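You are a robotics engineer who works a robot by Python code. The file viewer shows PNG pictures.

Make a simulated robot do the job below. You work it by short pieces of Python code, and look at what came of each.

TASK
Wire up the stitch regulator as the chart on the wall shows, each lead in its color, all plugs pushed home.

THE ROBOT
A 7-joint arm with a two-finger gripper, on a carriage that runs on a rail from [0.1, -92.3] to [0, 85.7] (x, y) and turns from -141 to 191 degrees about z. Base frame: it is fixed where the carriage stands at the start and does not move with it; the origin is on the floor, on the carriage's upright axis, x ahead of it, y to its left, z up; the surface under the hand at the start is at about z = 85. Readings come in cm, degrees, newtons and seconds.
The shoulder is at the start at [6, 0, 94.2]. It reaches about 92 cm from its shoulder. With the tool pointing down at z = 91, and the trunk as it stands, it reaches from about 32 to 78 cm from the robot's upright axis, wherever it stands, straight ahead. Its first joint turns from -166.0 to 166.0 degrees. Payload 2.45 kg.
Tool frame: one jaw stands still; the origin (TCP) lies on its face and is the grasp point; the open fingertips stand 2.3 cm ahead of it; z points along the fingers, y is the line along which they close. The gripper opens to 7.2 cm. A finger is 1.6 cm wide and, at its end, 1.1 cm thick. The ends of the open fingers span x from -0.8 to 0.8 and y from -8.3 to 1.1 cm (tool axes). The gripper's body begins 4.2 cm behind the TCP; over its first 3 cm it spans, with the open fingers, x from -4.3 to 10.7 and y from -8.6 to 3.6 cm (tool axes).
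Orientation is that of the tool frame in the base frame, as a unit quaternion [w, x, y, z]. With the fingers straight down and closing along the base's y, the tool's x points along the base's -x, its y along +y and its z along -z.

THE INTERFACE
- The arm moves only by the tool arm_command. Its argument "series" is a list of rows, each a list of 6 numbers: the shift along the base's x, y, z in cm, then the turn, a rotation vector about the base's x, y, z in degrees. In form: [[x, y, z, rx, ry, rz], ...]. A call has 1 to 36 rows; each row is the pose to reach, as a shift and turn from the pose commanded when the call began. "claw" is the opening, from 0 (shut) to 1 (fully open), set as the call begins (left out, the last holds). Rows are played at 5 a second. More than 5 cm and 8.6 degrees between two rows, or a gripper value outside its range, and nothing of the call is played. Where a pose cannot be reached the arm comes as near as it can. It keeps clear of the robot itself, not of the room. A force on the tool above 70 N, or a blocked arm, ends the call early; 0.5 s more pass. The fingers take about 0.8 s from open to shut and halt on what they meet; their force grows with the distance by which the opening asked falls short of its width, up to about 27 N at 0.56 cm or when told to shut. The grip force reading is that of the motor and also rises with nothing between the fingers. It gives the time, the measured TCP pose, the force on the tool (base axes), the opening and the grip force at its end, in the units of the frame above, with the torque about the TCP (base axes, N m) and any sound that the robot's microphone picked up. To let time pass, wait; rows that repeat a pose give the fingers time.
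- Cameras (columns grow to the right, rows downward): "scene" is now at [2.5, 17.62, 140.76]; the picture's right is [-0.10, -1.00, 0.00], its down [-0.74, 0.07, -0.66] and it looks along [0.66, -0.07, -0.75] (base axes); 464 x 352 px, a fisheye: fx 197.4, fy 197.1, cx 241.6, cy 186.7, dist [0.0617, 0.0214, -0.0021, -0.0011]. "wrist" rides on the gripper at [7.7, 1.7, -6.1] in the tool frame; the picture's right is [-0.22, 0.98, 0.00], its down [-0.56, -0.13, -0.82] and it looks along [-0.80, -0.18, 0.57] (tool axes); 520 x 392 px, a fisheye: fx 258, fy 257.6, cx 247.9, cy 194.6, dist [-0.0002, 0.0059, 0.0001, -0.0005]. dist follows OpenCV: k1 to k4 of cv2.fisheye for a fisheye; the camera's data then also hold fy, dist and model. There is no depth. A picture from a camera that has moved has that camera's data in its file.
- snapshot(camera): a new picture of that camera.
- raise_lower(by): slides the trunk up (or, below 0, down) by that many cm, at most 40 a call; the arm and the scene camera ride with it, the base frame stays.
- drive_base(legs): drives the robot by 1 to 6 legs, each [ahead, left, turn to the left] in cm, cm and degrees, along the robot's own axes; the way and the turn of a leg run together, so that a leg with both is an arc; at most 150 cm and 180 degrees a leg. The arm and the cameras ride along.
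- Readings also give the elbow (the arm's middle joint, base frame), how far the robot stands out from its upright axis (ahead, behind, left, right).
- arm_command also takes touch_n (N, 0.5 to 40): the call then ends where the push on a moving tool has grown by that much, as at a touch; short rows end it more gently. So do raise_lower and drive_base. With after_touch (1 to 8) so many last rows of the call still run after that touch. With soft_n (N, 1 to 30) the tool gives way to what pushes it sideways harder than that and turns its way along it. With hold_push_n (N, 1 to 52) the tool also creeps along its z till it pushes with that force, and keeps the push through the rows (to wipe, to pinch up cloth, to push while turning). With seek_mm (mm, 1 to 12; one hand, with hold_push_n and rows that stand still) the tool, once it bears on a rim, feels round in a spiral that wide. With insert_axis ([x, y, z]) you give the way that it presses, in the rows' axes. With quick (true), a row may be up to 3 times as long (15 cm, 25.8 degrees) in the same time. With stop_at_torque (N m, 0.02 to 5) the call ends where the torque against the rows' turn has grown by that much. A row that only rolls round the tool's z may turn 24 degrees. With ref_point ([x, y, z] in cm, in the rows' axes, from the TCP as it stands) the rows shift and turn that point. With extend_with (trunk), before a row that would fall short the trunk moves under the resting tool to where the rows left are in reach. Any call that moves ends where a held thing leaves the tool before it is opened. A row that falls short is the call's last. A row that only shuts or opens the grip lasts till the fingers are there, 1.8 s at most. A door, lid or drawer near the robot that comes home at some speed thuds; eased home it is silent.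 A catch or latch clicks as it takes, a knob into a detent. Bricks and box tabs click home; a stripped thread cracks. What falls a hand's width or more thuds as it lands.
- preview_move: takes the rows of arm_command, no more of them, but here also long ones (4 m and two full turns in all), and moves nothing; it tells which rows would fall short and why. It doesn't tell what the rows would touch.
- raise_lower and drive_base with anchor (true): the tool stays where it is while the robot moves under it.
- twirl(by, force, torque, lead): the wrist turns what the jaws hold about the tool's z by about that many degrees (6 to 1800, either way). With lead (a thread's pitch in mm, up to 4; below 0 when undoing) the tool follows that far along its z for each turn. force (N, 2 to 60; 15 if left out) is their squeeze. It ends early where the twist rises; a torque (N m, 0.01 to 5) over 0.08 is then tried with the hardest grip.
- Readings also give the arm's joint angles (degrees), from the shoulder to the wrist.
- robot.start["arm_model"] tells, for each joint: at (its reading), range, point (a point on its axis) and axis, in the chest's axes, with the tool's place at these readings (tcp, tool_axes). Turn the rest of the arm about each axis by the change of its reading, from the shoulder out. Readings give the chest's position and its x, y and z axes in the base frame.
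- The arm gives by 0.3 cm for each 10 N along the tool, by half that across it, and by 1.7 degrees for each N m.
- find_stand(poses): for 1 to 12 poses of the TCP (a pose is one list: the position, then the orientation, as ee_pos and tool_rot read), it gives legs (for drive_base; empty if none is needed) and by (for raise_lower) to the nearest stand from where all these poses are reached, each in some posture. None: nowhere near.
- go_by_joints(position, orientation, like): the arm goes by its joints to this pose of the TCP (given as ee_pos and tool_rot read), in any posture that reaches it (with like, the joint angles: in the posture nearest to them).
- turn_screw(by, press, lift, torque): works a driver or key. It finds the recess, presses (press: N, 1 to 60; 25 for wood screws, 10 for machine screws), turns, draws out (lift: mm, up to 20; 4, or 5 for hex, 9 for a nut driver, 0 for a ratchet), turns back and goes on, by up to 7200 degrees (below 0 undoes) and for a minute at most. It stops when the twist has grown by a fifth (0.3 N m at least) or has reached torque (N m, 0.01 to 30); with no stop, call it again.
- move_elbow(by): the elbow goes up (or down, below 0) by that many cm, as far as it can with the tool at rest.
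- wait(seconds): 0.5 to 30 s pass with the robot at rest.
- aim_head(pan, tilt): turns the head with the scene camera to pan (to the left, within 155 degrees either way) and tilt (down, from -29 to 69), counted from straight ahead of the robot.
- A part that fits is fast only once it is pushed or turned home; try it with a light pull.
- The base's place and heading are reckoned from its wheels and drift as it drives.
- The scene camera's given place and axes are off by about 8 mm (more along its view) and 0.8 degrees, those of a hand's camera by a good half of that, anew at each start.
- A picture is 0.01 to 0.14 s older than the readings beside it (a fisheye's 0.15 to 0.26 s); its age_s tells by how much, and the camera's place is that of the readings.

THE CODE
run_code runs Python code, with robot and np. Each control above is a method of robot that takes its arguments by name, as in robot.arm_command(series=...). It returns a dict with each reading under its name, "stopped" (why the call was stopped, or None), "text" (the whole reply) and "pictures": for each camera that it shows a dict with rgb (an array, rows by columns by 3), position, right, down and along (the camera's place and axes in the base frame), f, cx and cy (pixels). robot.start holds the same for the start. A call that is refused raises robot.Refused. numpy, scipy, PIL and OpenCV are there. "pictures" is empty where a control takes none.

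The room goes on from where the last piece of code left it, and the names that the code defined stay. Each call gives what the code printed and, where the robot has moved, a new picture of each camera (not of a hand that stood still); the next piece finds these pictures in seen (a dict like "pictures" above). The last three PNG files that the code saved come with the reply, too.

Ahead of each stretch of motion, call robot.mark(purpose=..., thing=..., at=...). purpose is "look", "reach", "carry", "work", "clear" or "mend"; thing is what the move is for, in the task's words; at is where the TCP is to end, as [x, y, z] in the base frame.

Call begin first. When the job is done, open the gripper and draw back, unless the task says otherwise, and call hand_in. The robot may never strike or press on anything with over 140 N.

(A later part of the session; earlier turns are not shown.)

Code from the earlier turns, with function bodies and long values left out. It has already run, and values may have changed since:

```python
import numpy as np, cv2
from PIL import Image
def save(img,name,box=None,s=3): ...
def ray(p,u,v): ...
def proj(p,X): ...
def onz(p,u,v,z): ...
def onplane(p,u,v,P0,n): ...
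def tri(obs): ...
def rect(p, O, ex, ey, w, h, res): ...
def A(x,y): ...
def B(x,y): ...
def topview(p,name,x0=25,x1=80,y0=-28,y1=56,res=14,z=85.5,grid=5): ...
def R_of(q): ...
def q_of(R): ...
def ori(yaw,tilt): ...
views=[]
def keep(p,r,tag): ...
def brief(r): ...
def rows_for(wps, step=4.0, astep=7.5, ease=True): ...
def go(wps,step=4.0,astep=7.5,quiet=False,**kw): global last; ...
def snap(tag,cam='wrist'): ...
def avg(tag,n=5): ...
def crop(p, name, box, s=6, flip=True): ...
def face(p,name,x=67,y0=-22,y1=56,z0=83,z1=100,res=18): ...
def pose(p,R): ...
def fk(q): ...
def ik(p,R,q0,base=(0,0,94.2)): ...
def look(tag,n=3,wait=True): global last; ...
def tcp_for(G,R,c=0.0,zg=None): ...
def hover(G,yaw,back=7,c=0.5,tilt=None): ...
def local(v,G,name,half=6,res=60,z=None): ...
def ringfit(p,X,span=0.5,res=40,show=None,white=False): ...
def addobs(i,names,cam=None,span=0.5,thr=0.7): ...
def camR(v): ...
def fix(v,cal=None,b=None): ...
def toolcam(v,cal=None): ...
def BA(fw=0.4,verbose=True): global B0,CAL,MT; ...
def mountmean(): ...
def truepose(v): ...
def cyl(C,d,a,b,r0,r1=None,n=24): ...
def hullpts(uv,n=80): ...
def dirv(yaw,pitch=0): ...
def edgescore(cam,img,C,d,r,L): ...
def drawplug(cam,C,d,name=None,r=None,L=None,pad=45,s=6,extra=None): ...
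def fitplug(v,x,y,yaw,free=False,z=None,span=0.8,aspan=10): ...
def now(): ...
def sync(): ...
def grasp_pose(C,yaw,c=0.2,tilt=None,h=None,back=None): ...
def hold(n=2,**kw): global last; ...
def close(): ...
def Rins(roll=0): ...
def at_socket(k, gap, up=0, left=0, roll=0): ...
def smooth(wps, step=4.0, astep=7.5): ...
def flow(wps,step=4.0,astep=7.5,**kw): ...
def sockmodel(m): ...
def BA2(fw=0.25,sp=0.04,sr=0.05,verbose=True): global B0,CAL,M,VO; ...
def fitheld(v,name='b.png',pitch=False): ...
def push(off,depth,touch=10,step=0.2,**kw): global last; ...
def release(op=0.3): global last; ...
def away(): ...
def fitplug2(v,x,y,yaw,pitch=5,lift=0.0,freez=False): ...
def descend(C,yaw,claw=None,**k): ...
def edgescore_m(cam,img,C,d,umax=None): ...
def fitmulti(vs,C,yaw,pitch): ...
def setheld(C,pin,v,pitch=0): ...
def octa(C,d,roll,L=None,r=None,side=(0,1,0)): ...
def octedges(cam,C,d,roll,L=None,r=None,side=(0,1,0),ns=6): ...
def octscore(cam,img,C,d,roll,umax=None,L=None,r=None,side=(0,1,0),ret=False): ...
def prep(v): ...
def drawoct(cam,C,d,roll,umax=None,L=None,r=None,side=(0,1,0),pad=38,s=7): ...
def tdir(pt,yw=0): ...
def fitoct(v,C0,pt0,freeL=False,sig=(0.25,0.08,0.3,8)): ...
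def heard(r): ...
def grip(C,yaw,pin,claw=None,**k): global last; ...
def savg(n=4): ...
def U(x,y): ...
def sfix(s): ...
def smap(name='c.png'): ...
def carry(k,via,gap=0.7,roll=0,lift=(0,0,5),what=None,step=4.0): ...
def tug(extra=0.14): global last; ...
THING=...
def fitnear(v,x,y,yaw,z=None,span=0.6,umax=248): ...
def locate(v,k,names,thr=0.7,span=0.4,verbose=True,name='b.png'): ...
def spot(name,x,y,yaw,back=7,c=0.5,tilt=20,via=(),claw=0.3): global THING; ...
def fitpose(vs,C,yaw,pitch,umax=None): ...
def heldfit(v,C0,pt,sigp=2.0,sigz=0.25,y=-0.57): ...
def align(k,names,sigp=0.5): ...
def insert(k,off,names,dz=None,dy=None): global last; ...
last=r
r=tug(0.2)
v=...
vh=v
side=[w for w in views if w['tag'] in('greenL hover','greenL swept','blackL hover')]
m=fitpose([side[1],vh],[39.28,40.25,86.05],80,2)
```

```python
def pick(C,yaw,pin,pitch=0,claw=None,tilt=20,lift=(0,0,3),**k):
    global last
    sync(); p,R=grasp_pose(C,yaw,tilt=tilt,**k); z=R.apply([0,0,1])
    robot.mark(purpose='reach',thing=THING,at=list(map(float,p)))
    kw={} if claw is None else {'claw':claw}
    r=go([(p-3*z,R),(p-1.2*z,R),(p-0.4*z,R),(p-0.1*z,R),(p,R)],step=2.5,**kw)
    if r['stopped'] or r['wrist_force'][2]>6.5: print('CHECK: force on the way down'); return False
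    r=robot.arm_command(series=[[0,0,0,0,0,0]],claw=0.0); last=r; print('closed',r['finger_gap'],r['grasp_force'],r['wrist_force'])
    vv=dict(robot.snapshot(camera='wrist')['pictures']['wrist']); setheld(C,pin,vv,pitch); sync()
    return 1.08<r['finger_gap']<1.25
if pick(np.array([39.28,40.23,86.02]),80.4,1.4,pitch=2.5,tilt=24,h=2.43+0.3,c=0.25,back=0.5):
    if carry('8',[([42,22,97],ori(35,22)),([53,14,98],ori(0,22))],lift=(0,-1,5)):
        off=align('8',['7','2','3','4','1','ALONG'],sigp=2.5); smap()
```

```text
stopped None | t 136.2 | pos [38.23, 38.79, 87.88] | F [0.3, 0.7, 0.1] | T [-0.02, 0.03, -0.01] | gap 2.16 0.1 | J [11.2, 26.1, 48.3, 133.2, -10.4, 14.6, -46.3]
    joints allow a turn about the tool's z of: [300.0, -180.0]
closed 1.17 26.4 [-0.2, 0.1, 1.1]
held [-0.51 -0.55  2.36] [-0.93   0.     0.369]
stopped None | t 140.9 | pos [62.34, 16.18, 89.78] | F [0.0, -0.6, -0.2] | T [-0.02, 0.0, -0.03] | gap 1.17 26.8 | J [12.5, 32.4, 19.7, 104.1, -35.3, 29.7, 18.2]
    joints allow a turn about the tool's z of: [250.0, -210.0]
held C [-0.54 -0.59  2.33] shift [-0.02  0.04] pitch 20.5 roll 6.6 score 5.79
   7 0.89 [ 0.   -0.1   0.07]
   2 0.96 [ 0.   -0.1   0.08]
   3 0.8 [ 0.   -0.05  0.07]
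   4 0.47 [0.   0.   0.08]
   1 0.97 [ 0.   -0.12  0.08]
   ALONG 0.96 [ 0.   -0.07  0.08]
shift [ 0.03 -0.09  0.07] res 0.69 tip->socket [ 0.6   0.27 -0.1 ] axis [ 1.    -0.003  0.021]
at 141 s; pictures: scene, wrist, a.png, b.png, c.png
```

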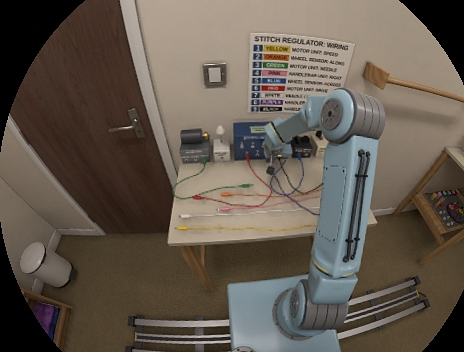

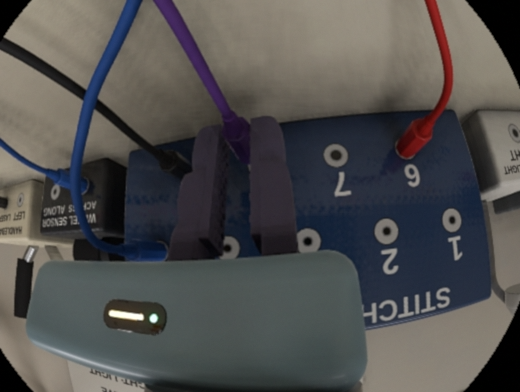

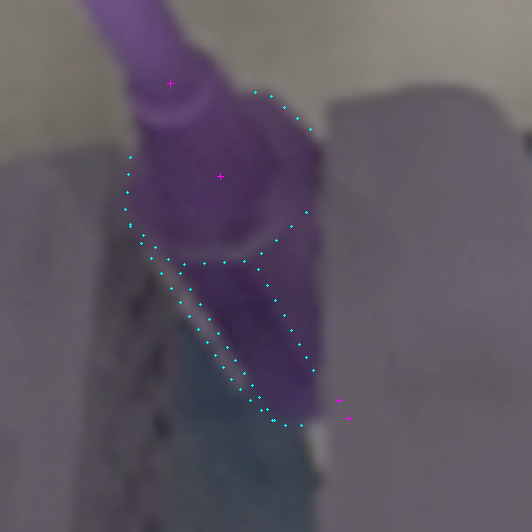

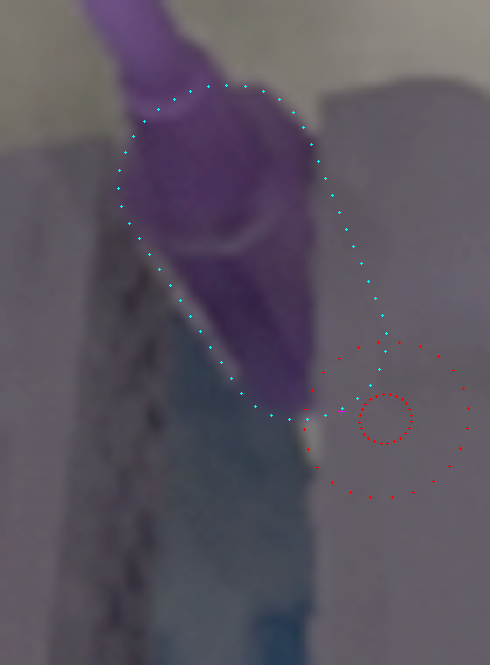

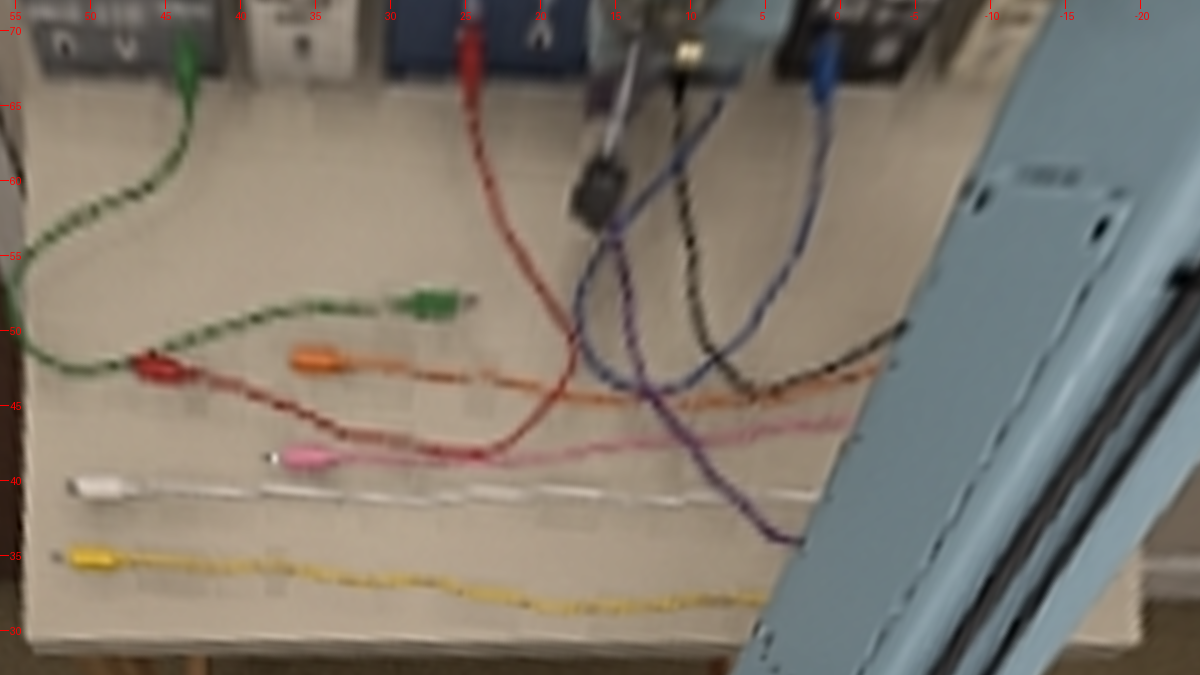

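```python
ok,o=insert('8',off,['7','1','2','3','ALONG'],dz=-0.05,dy=0.23)
```

```text
stopped None | t 142.6 | pos [63.31, 16.61, 89.71] | F [-2.6, -1.9, 0.5] | T [-0.05, 0.06, -0.07] | gap 1.17 27.0 | J [11.8, 33.6, 19.4, 102.0, -35.5, 31.0, 17.8]
    joints allow a turn about the tool's z of: [250.0, -210.0]
stopped None | t 143.8 | pos [64.47, 16.61, 89.8] | F [-10.1, 0.3, 1.2] | T [0.0, 0.16, -0.02] | gap 1.17 26.9 | J [11.8, 34.9, 19.8, 99.4, -35.5, 32.9, 16.3]
    joints allow a turn about the tool's z of: [250.0, -210.0]
    heard: snap
mean F [-10.12, 0.32, 1.96] []
shift [-0.05 -0.08  0.1 ] res 0.19 tip->socket [-1.39 -0.01 -0.03] axis [ 1.    -0.005  0.014]
at 144 s; pictures: scene, wrist, b.png
```

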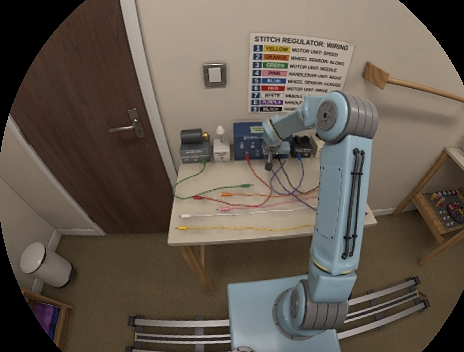

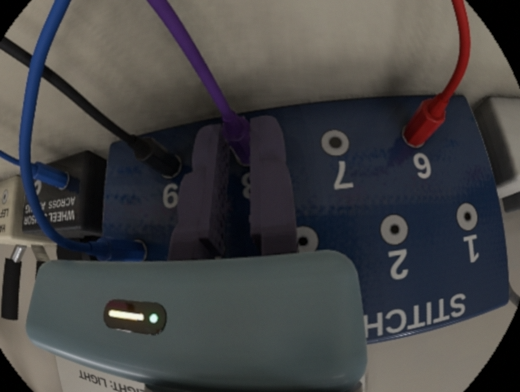

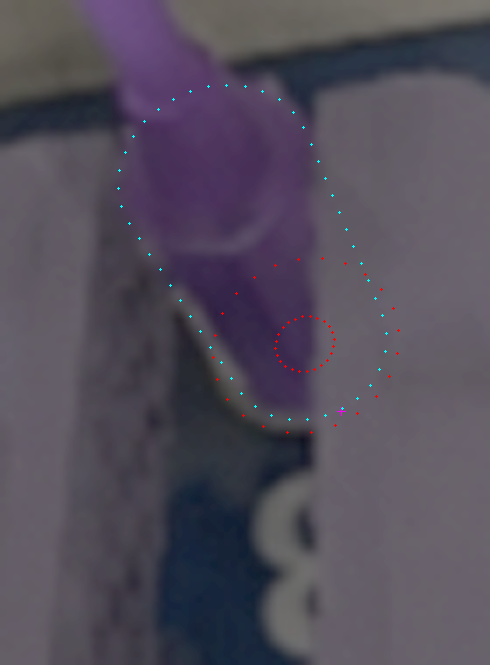

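```python
r=tug(0.17)
if not heard(r):
    release()
    v=spot('purple lead, right plug',34.5,-10.8,-98,tilt=17,via=[([48,2,101],ori(-50,20))])
    g=onz(fix(v),229,72,85.7)
    C,yaw,im=fitplug(v,34.5,-10.8,-98,span=1.0,aspan=7); Image.fromarray(im).save('b.png')
```

```text
tug 0.52 F [5.1, -0.8, -0.2] [64.44, 16.59, 89.77] []
opened 2.16 [-0.3, 0.8, 0.2] []
stopped None | t 149.4 | pos [35.82, -8.17, 94.23] | F [-0.1, -1.1, -0.1] | T [-0.01, 0.02, -0.01] | gap 2.16 0.1 | J [21.6, 10.7, -9.7, 128.4, -34.2, 42.5, 74.7]
    joints allow a turn about the tool's z of: [260.0, -260.0]
plug [ 34.71 -11.8   85.71] yaw -98.2 r 0.61 L 2.75 score 9.8
at 150 s; pictures: scene, wrist, a.png, b.png
```

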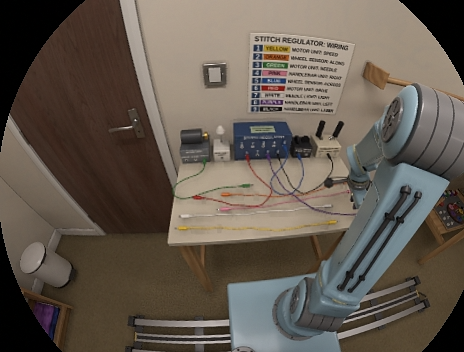

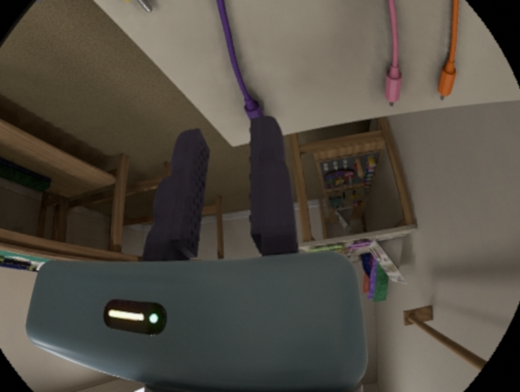

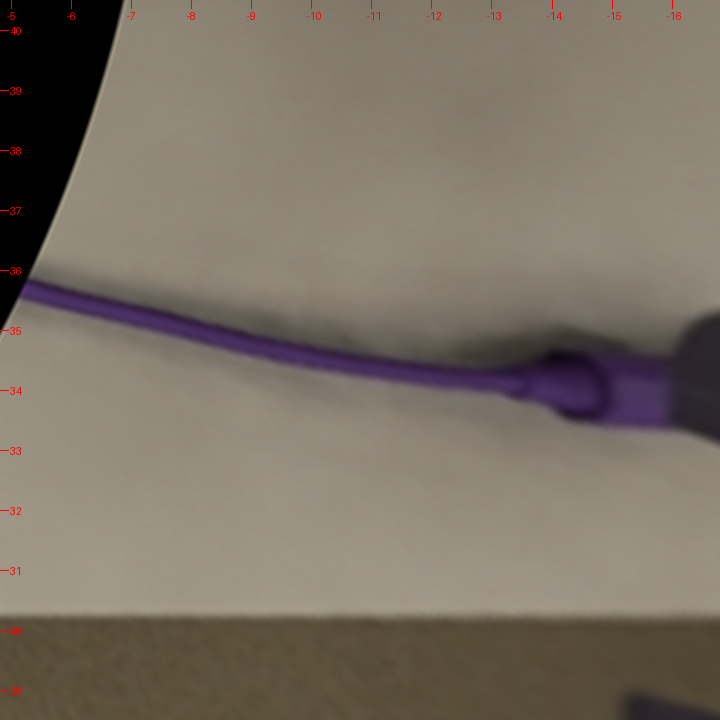

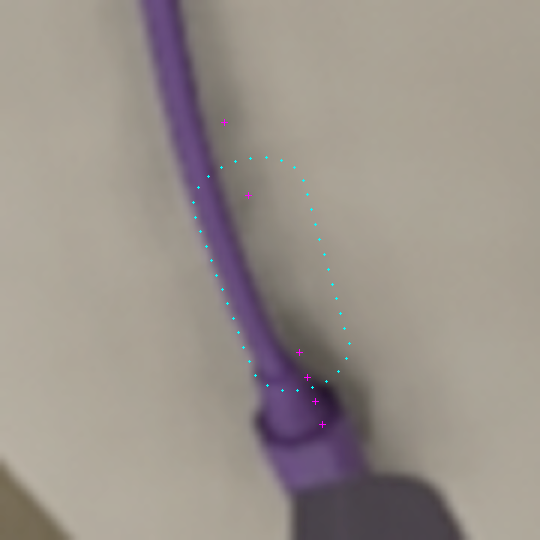

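```python
sync(); p,R=hover([34.0,-15.6,85.7],-92,back=4.5,c=0.4,tilt=17)
robot.mark(purpose='reach',thing=THING,at=list(map(float,p))); flow([(p,R)],step=3)
v=look('purpleR hover2'); C,yaw,im=fitplug(v,34.0,-15.6,-92,span=0.5,aspan=7); Image.fromarray(im).save('b.png')
```

```text
stopped None | t 151.2 | pos [35.27, -13.81, 91.81] | F [0.2, 0.8, -0.5] | T [-0.01, 0.04, 0.0] | gap 2.16 0.0 | J [29.5, 15.7, -10.6, 126.3, -30.8, 34.2, 62.3]
    joints allow a turn about the tool's z of: [270.0, -260.0]
plug [ 33.91 -16.02  85.71] yaw -93.5 r 0.61 L 2.75 score 14.7
at 152 s; pictures: scene, wrist, b.png
```

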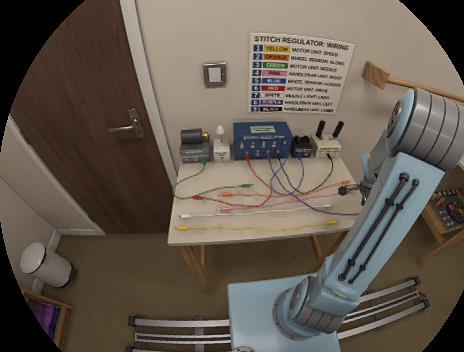

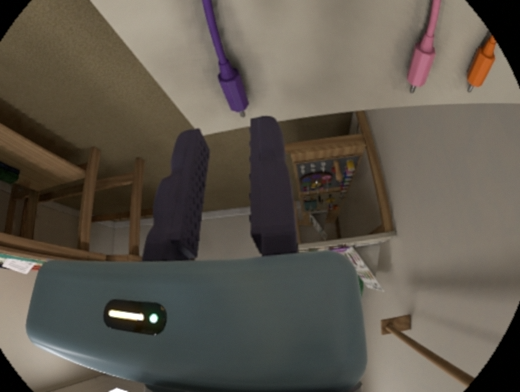

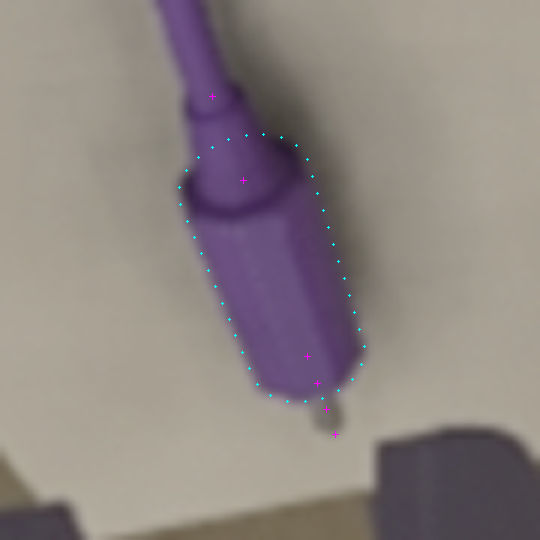

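```python
if pick(C,yaw,1.4,tilt=17,h=2.48,c=0.25):
    if carry('LEFT',[([48,-11,98],ori(-35,17))],lift=(1.5,1,5)):
        off=align('LEFT',['ALONG','RIGHT','4','3'],sigp=0.5); smap()
```

```text
stopped None | t 152.8 | pos [34.97, -15.13, 87.33] | F [0.7, 0.6, -0.5] | T [0.0, 0.0, -0.03] | gap 2.16 0.1 | J [31.6, 21.6, -10.5, 127.8, -31.9, 26.0, 68.6]
    joints allow a turn about the tool's z of: [270.0, -270.0]
closed 1.16 27.0 [-0.5, -0.7, -0.1]
held [-0.39 -0.55  1.99] [-0.957  0.     0.29 ]
stopped None | t 157.5 | pos [62.95, -8.9, 89.07] | F [1.0, 0.1, -0.6] | T [-0.03, 0.01, 0.01] | gap 1.16 26.6 | J [40.6, 41.8, 25.5, 87.9, -28.2, 44.5, -22.9]
    joints allow a turn about the tool's z of: [310.0, -170.0]
held C [-0.37 -0.57  2.01] shift [-0.   -0.03] pitch 17.1 roll -9.1 score 6.11
   ALONG 0.98 [ 0.    0.13 -0.05]
   RIGHT 0.93 [ 0.   -0.08 -0.02]
   4 0.0 [0.   0.45 0.45]
   3 0.0 [0.   0.45 0.45]
shift [-0.19  0.06  0.05] res 0.27 tip->socket [ 0.48  0.2  -0.11] axis [ 1.    -0.003 -0.003]
at 158 s; pictures: scene, wrist, a.png, b.png, c.png
```

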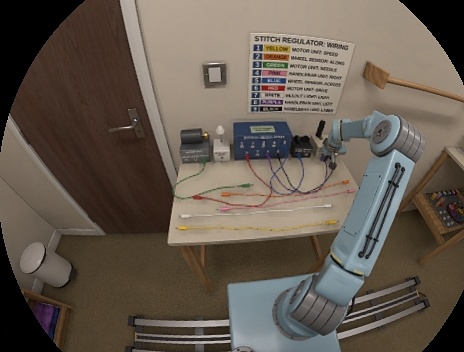

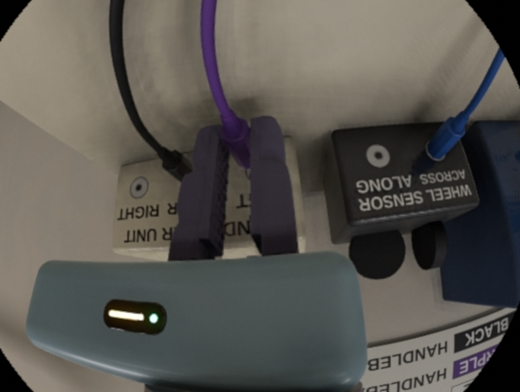

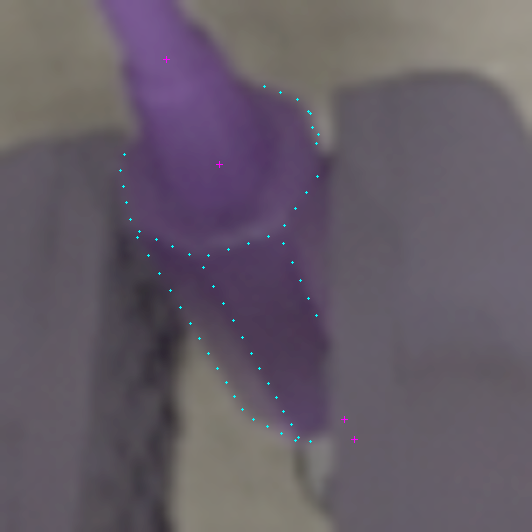

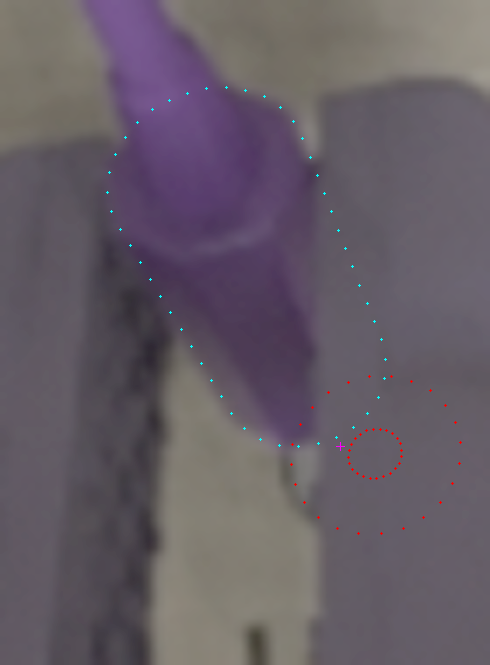

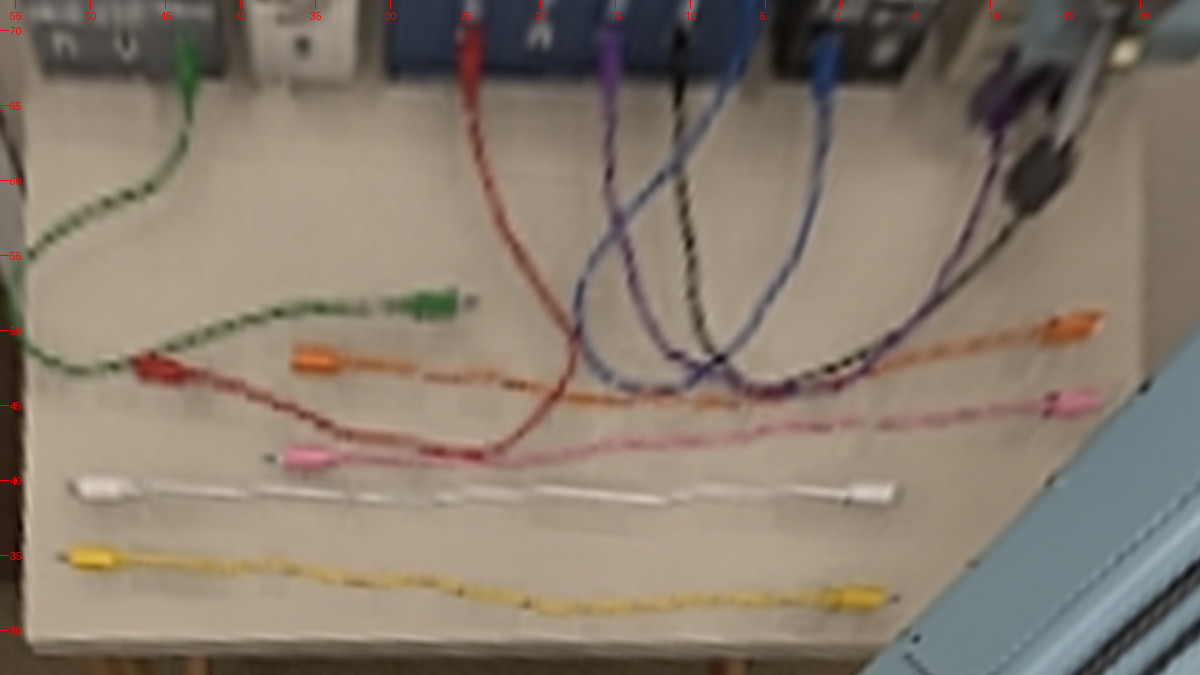

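```python
ok,o=insert('LEFT',off,['ALONG','RIGHT'],dy=0.15)
```

```text
stopped None | t 159.2 | pos [63.72, -8.74, 88.98] | F [-3.5, 0.0, 0.8] | T [-0.05, -0.05, 0.01] | gap 1.16 26.9 | J [39.6, 42.7, 25.1, 86.2, -28.5, 45.3, -22.7]
    joints allow a turn about the tool's z of: [300.0, -170.0]
stopped None | t 160.4 | pos [64.8, -8.79, 89.11] | F [-15.0, 1.8, 2.8] | T [0.04, 0.2, 0.02] | gap 1.16 27.2 | J [38.4, 44.1, 24.6, 83.1, -29.1, 47.8, -23.3]
    joints allow a turn about the tool's z of: [280.0, -170.0]
    heard: snap
mean F [-14.48, 2.95, 2.47] []
shift [0.02 0.07 0.13] res 0.15 tip->socket [-1.38  0.01 -0.01] axis [ 1.    -0.001 -0.011]
at 161 s; pictures: scene, wrist, b.png
```

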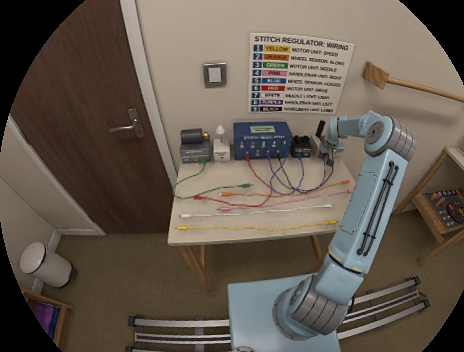

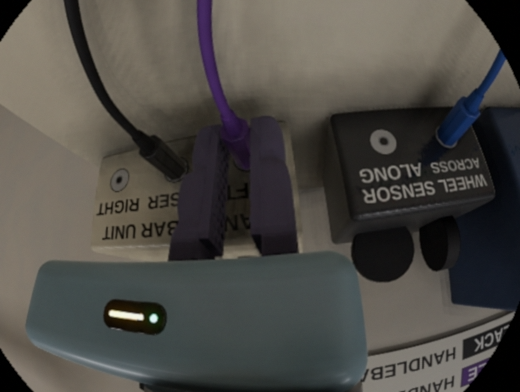

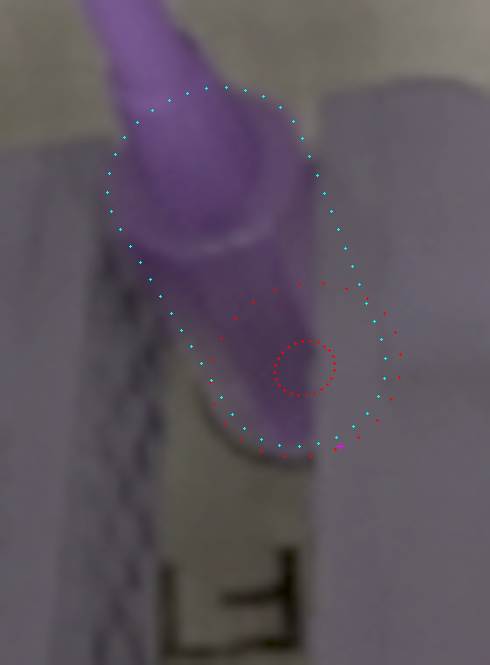

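```python
r=tug(0.14)
if not heard(r):
    release(0.28)
    v=spot('orange lead, right plug',50.3,-15.6,-78,tilt=17,back=6,via=[([54,-12,98],ori(-45,17))])
    C,yaw,im=fitplug(v,50.3,-15.6,-78,span=1.0,aspan=7); Image.fromarray(im).save('b.png')
```

```text
tug 0.65 F [4.8, -1.7, 2.0] [64.77, -8.79, 89.07] []
opened 1.96 [0.1, 0.1, -0.2] []
stopped None | t 165.6 | pos [50.87, -13.1, 93.33] | F [-0.7, -0.8, 0.5] | T [-0.03, 0.02, 0.0] | gap 2.16 0.1 | J [25.0, 27.3, -4.0, 102.6, -28.7, 47.0, 49.3]
    joints allow a turn about the tool's z of: [250.0, -240.0]
plug [ 50.38 -15.71  85.71] yaw -82.9 r 0.61 L 2.75 score 12.8
at 166 s; pictures: scene, wrist, a.png, b.png
```

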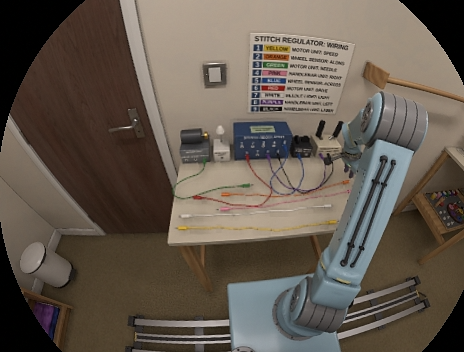

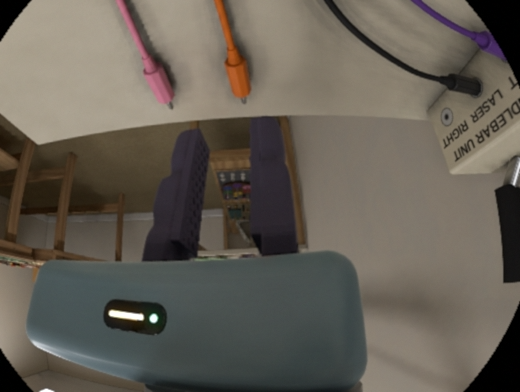

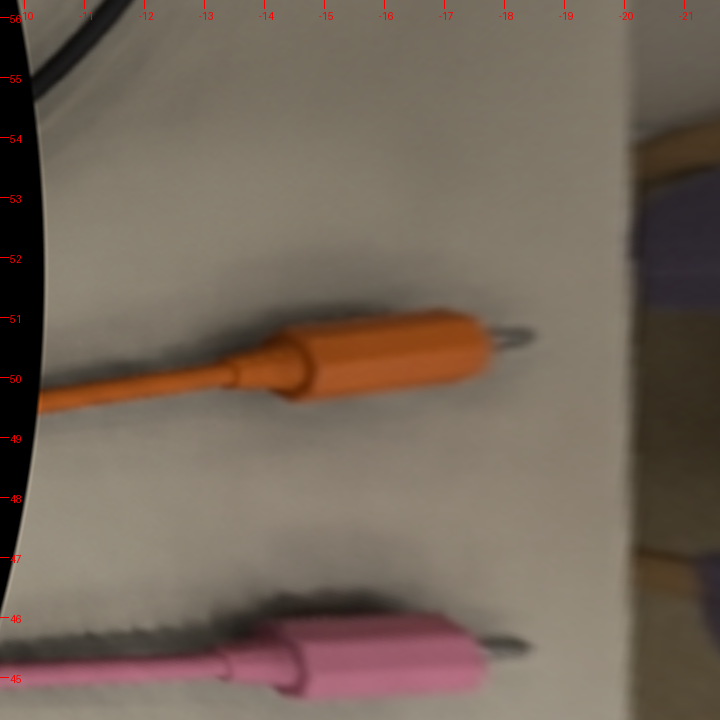

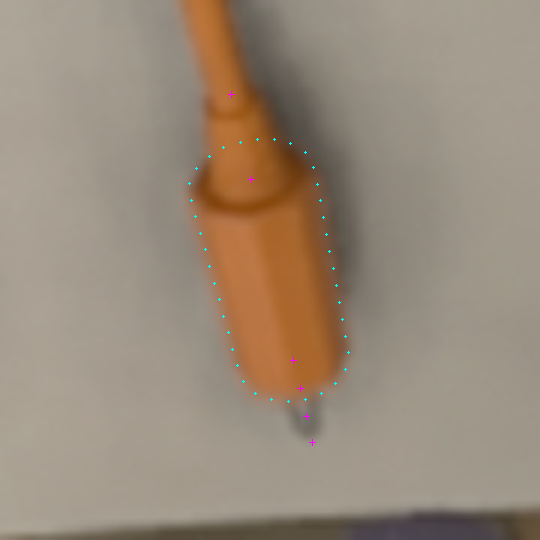

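```python
if pick(C,-83.5,1.4,tilt=17,h=2.48,c=0.25):
    if carry('ALONG',[([54,-6,96],ori(-30,17))],lift=(0.5,1.5,4)):
        off=align('ALONG',['RIGHT','4','3','2','7'],sigp=0.5); smap()
```

```text
stopped None | t 167.6 | pos [51.22, -14.65, 87.47] | F [0.5, -0.3, 0.0] | T [0.02, 0.03, -0.03] | gap 2.16 0.0 | J [23.8, 33.9, -7.0, 102.9, -27.5, 40.1, 57.3]
    joints allow a turn about the tool's z of: [240.0, -250.0]
closed 1.13 27.2 [0.6, -0.3, 0.2]
held [-0.37 -0.55  2.13] [-0.957  0.     0.29 ]
stopped None | t 171.9 | pos [62.81, -1.88, 88.92] | F [-0.6, 0.2, -0.9] | T [-0.03, -0.02, -0.01] | gap 1.13 26.6 | J [34.1, 38.5, 24.3, 94.5, -28.4, 39.7, -12.9]
    joints allow a turn about the tool's z of: [300.0, -180.0]
held C [-0.4 -0.6  2.1] shift [-0.03  0.04] pitch 16.6 roll 11.6 score 7.24
   RIGHT 0.94 [0.   0.03 0.12]
   4 0.64 [ 0.   -0.03  0.13]
   3 0.0 [0.   0.45 0.45]
   2 0.0 [0.   0.45 0.45]
   7 0.0 [0.   0.45 0.45]
shift [ 0.03 -0.01  0.1 ] res 0.03 tip->socket [0.57 0.09 0.05] axis [ 1.    -0.004  0.007]
at 172 s; pictures: scene, wrist, a.png, b.png, c.png
```

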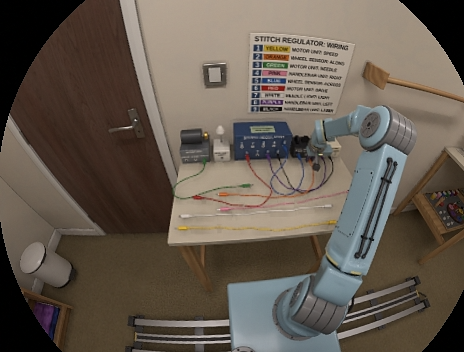

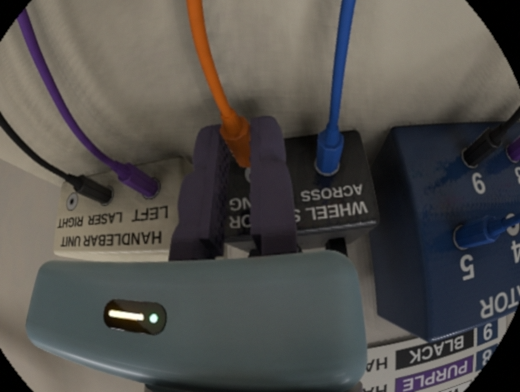

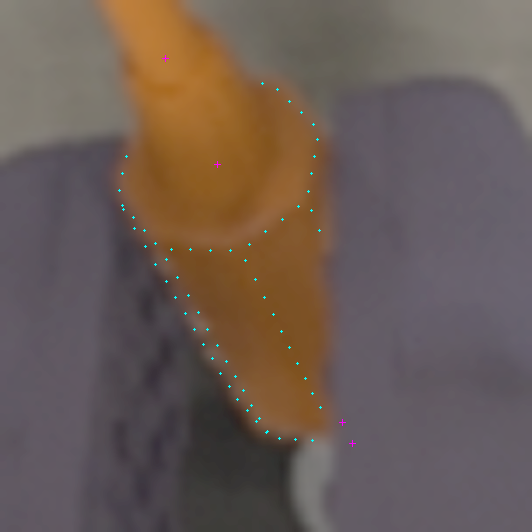

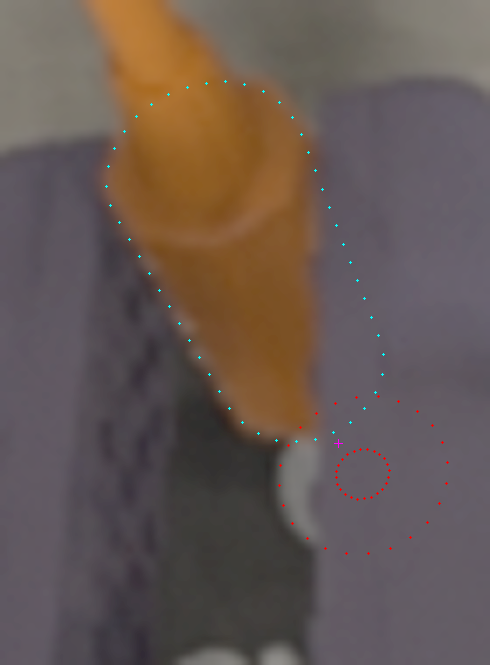

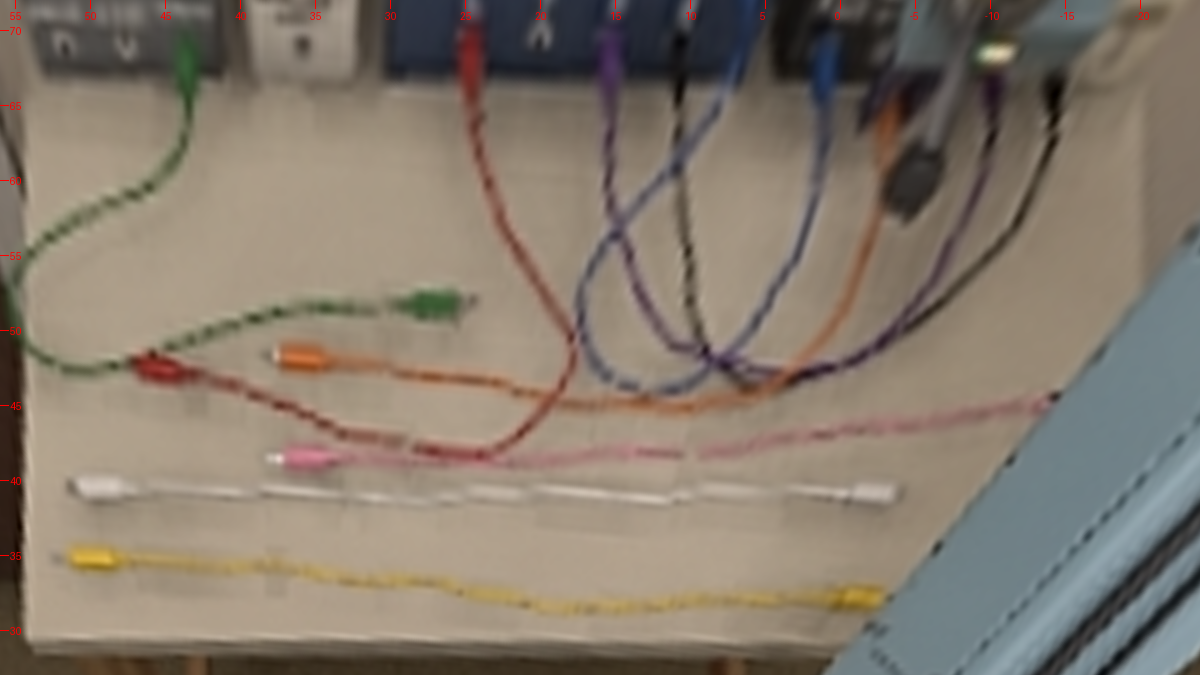

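```python
ok,o=insert('ALONG',off,['RIGHT','4'],dy=0.05,dz=0.07)
```

```text
stopped None | t 173.5 | pos [63.9, -1.74, 89.04] | F [-2.8, 0.8, -1.4] | T [0.0, 0.06, 0.03] | gap 1.13 26.9 | J [33.2, 39.5, 24.1, 92.0, -28.8, 41.7, -13.4]
    joints allow a turn about the tool's z of: [300.0, -180.0]
stopped None | t 174.7 | pos [64.87, -1.7, 89.08] | F [-14.8, 2.5, -1.6] | T [0.11, 0.25, 0.0] | gap 1.13 26.2 | J [32.2, 40.9, 23.7, 89.1, -29.2, 44.1, -14.1]
    joints allow a turn about the tool's z of: [300.0, -180.0]
    heard: snap
mean F [-14.72, 2.15, -1.14] []
shift [0.08 0.03 0.06] res 0.02 tip->socket [-1.36 -0.07 -0.07] axis [ 1.    -0.006 -0.009]
at 175 s; pictures: scene, wrist, b.png
```

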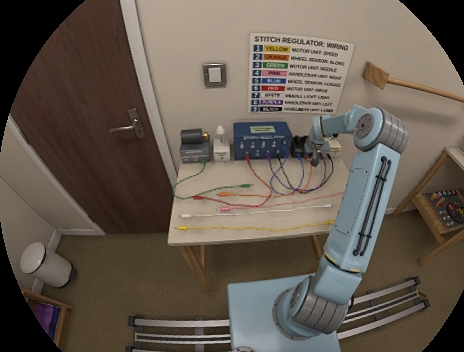

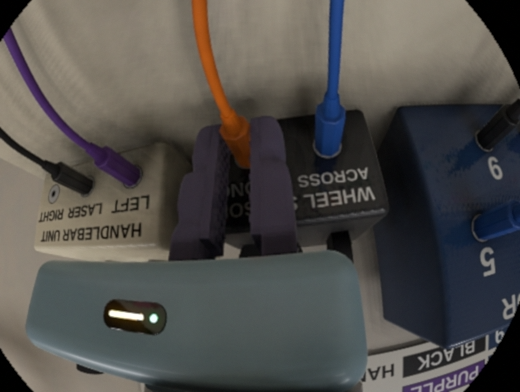

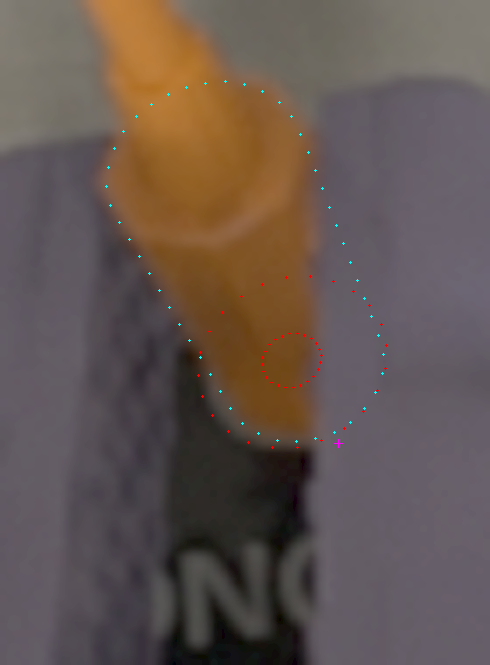

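```python
r=tug(0.13)
if not heard(r):
    release(0.28)
    v=spot('pink lead, left plug',41.5,35.5,90,tilt=15,back=6,via=[([54,2,102],ori(10,17)),([44,24,100],ori(65,15))],claw=0.28)
    C,yaw,im=fitplug(v,41.5,35.5,90,span=1.0,aspan=7); Image.fromarray(im).save('b.png')
```

```text
tug 0.65 F [6.2, -1.0, -3.4] [64.84, -1.7, 89.03] []
opened 2.03 [-0.1, 1.7, -0.5] []
stopped None | t 180.3 | pos [40.25, 33.36, 93.29] | F [-0.3, 0.5, 0.2] | T [-0.01, 0.01, -0.02] | gap 2.03 0.1 | J [27.0, 22.0, 59.5, 126.2, -20.5, 40.5, -63.4]
    joints allow a turn about the tool's z of: [270.0, -140.0]
plug [41.39 35.6  85.71] yaw 90.2 r 0.61 L 2.75 score 11.0
at 181 s; pictures: scene, wrist, a.png, b.png
```

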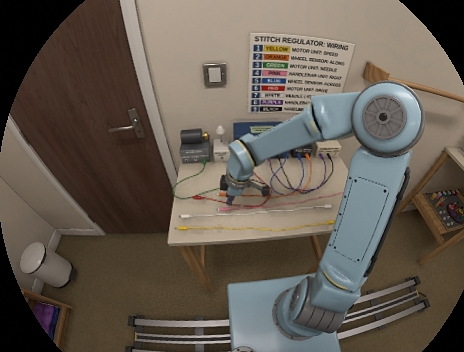

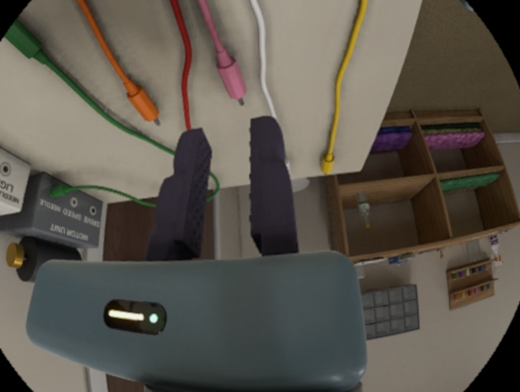

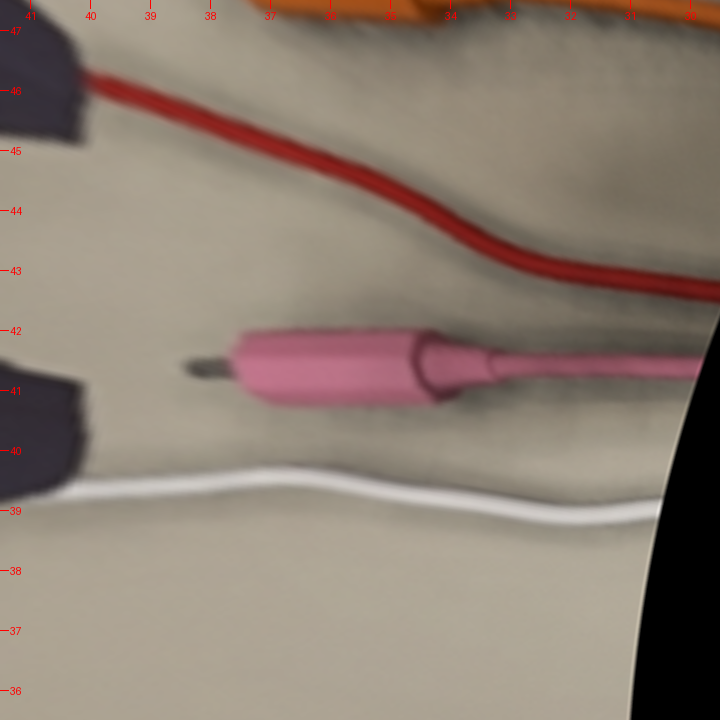

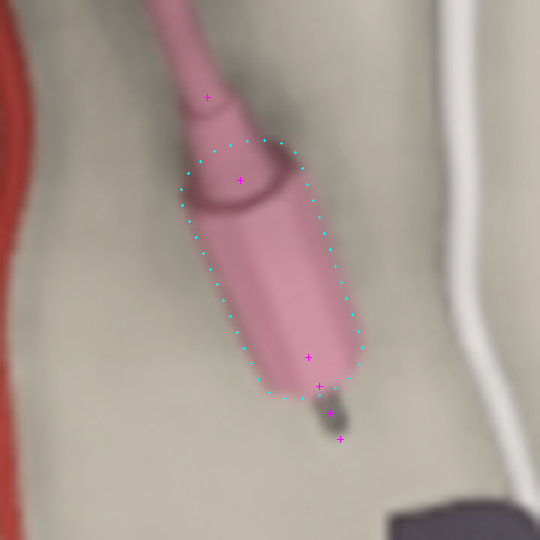

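```python
if pick(C,90,1.4,tilt=15,h=2.5,c=0.2,claw=0.26):
    if carry('4',[([47,31,107],ori(55,15)),([55,17,104],ori(10,15))],lift=(0,0,10)):
        off=align('4',['3','2','1','7'],sigp=0.5); smap()
```

```text
stopped None | t 182.1 | pos [40.6, 34.46, 87.74] | F [-0.5, 0.0, 0.2] | T [-0.03, 0.02, -0.03] | gap 1.85 0.1 | J [15.6, 28.1, 48.9, 128.2, -25.9, 30.5, -53.4]
    joints allow a turn about the tool's z of: [360.0, -150.0]
closed 1.15 27.1 [0.4, 1.1, -0.5]
held [-0.42 -0.55  2.19] [-0.967  0.     0.255]
stopped None | t 187.2 | pos [62.6, 14.26, 94.25] | F [-0.1, -0.6, -0.7] | T [0.01, -0.01, 0.0] | gap 1.15 27.1 | J [18.9, 31.7, 26.3, 95.8, -34.3, 49.0, 3.9]
    joints allow a turn about the tool's z of: [290.0, -190.0]
held C [-0.4  -0.6   2.21] shift [-0.03 -0.02] pitch 14.5 roll 14.5 score 7.82
   3 0.97 [ 0.   -0.02 -0.05]
   2 0.97 [ 0.   -0.03 -0.05]
   1 0.98 [ 0.   -0.07 -0.05]
   7 0.9 [ 0.   -0.03 -0.05]
shift [ 0.04 -0.01 -0.07] res 0.15 tip->socket [0.82 0.04 0.12] axis [1.    0.    0.003]
at 188 s; pictures: scene, wrist, a.png, b.png, c.png
```

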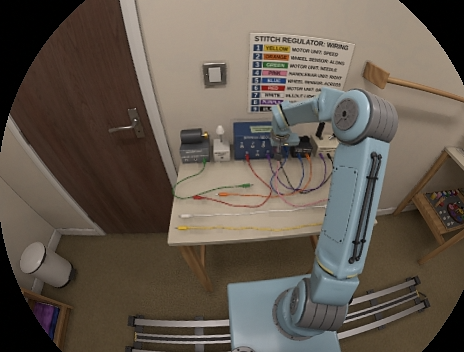

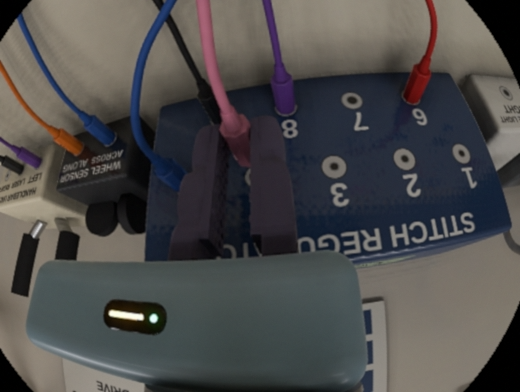

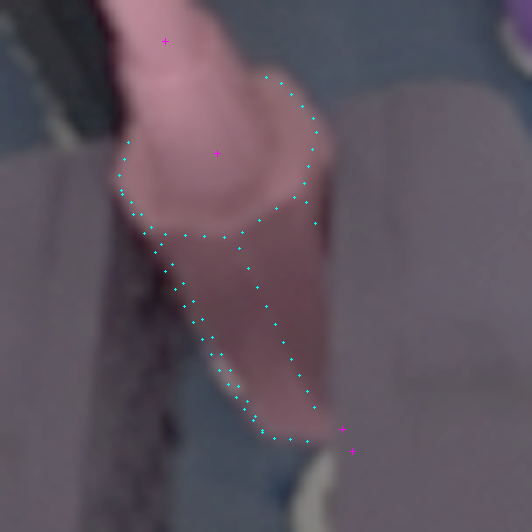

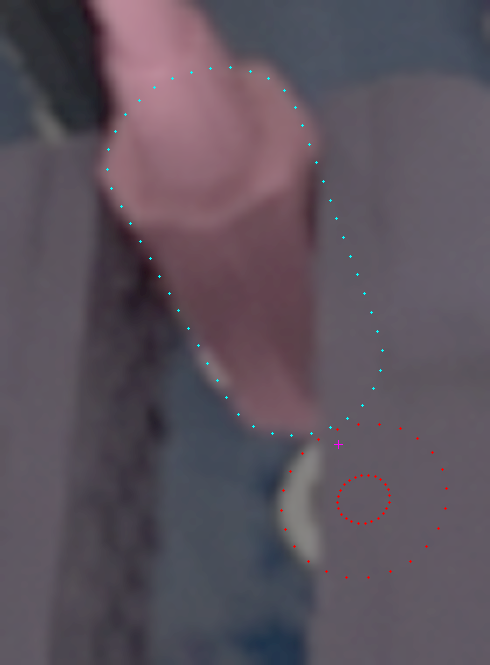

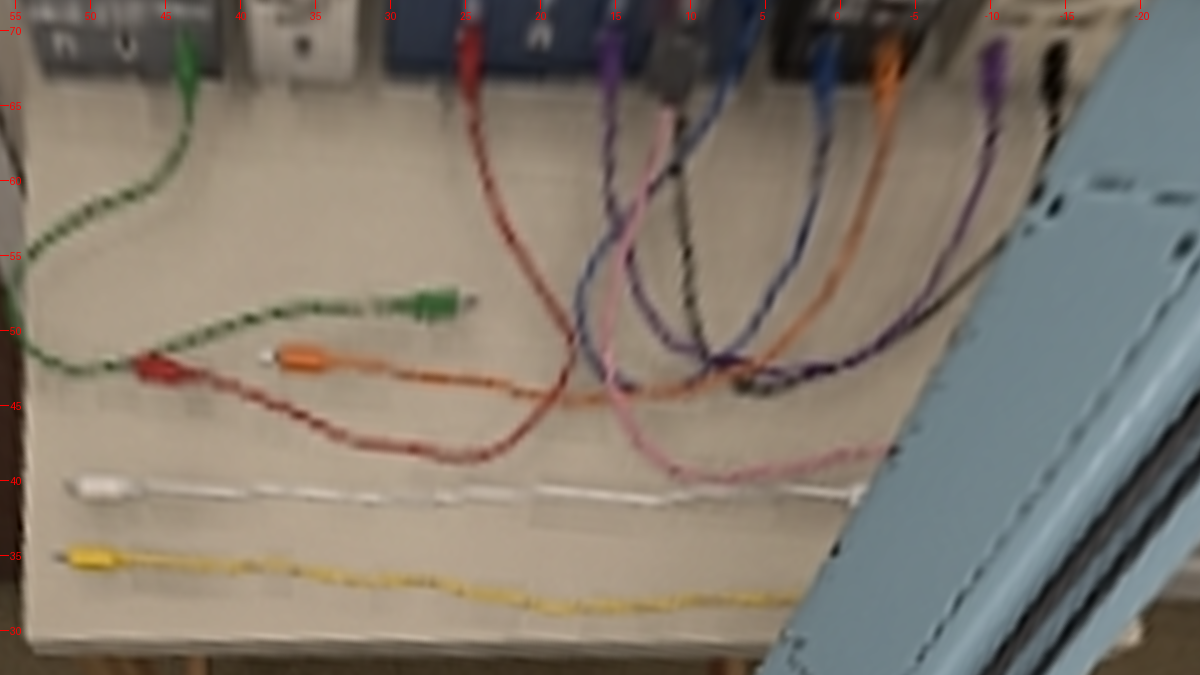

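```python
ok,o=insert('4',off,['3','2','1','7'],dy=0.01,dz=0.13)
```

```text
stopped None | t 188.9 | pos [63.83, 14.16, 94.48] | F [-3.7, 2.7, 0.6] | T [0.07, 0.07, 0.04] | gap 1.15 27.0 | J [18.3, 33.4, 26.1, 92.5, -34.7, 51.1, 2.5]
    joints allow a turn about the tool's z of: [290.0, -190.0]
stopped None | t 190.2 | pos [64.92, 14.38, 94.52] | F [-18.1, -0.2, -1.6] | T [0.05, 0.32, -0.09] | gap 1.15 27.0 | J [17.4, 35.0, 25.6, 89.4, -35.2, 53.9, 1.5]
    joints allow a turn about the tool's z of: [290.0, -190.0]
    heard: snap
mean F [-17.46, 0.74, -1.65] []
shift [-0.03  0.01  0.04] res 0.28 tip->socket [-1.46  0.   -0.01] axis [ 1.    -0.    -0.012]
at 191 s; pictures: scene, wrist, b.png
```

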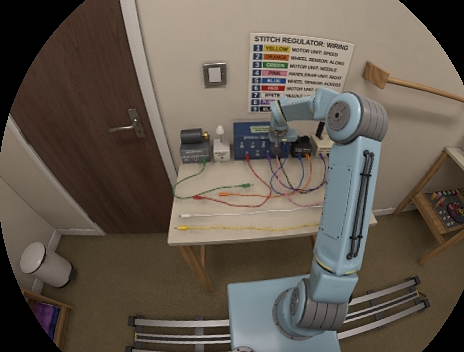

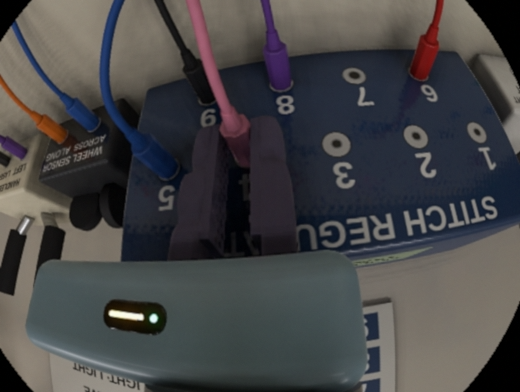

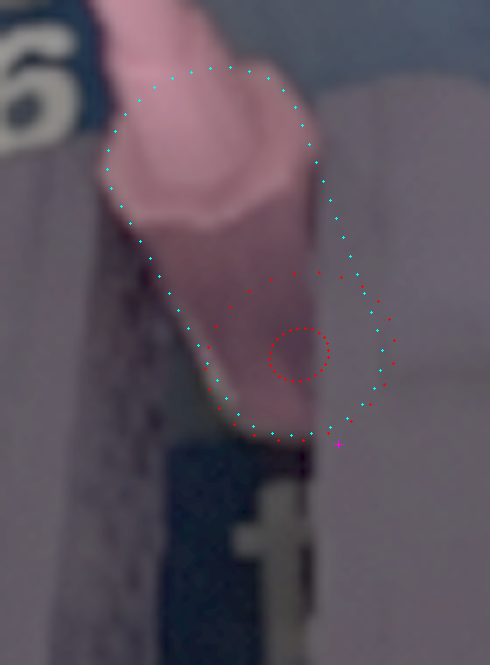

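```python
r=tug(0.1)
if not heard(r):
    release(0.28)
    v=spot('pink lead, right plug',44.0,-13.2,-80,tilt=17,back=7,via=[([52,2,102],ori(-45,17))])
```

```text
tug 0.71 F [2.3, 1.1, -2.9] [64.89, 14.36, 94.47] []
opened 1.97 [0.4, 1.1, 0.3] []
stopped None | t 195.1 | pos [44.61, -10.59, 93.96] | F [-0.7, 0.8, 1.3] | T [0.0, 0.0, 0.03] | gap 2.15 0.1 | J [29.0, 19.0, 0.8, 115.4, -33.8, 42.9, 58.3]
    joints allow a turn about the tool's z of: [260.0, -250.0]
at 196 s; pictures: scene, wrist, a.png
```

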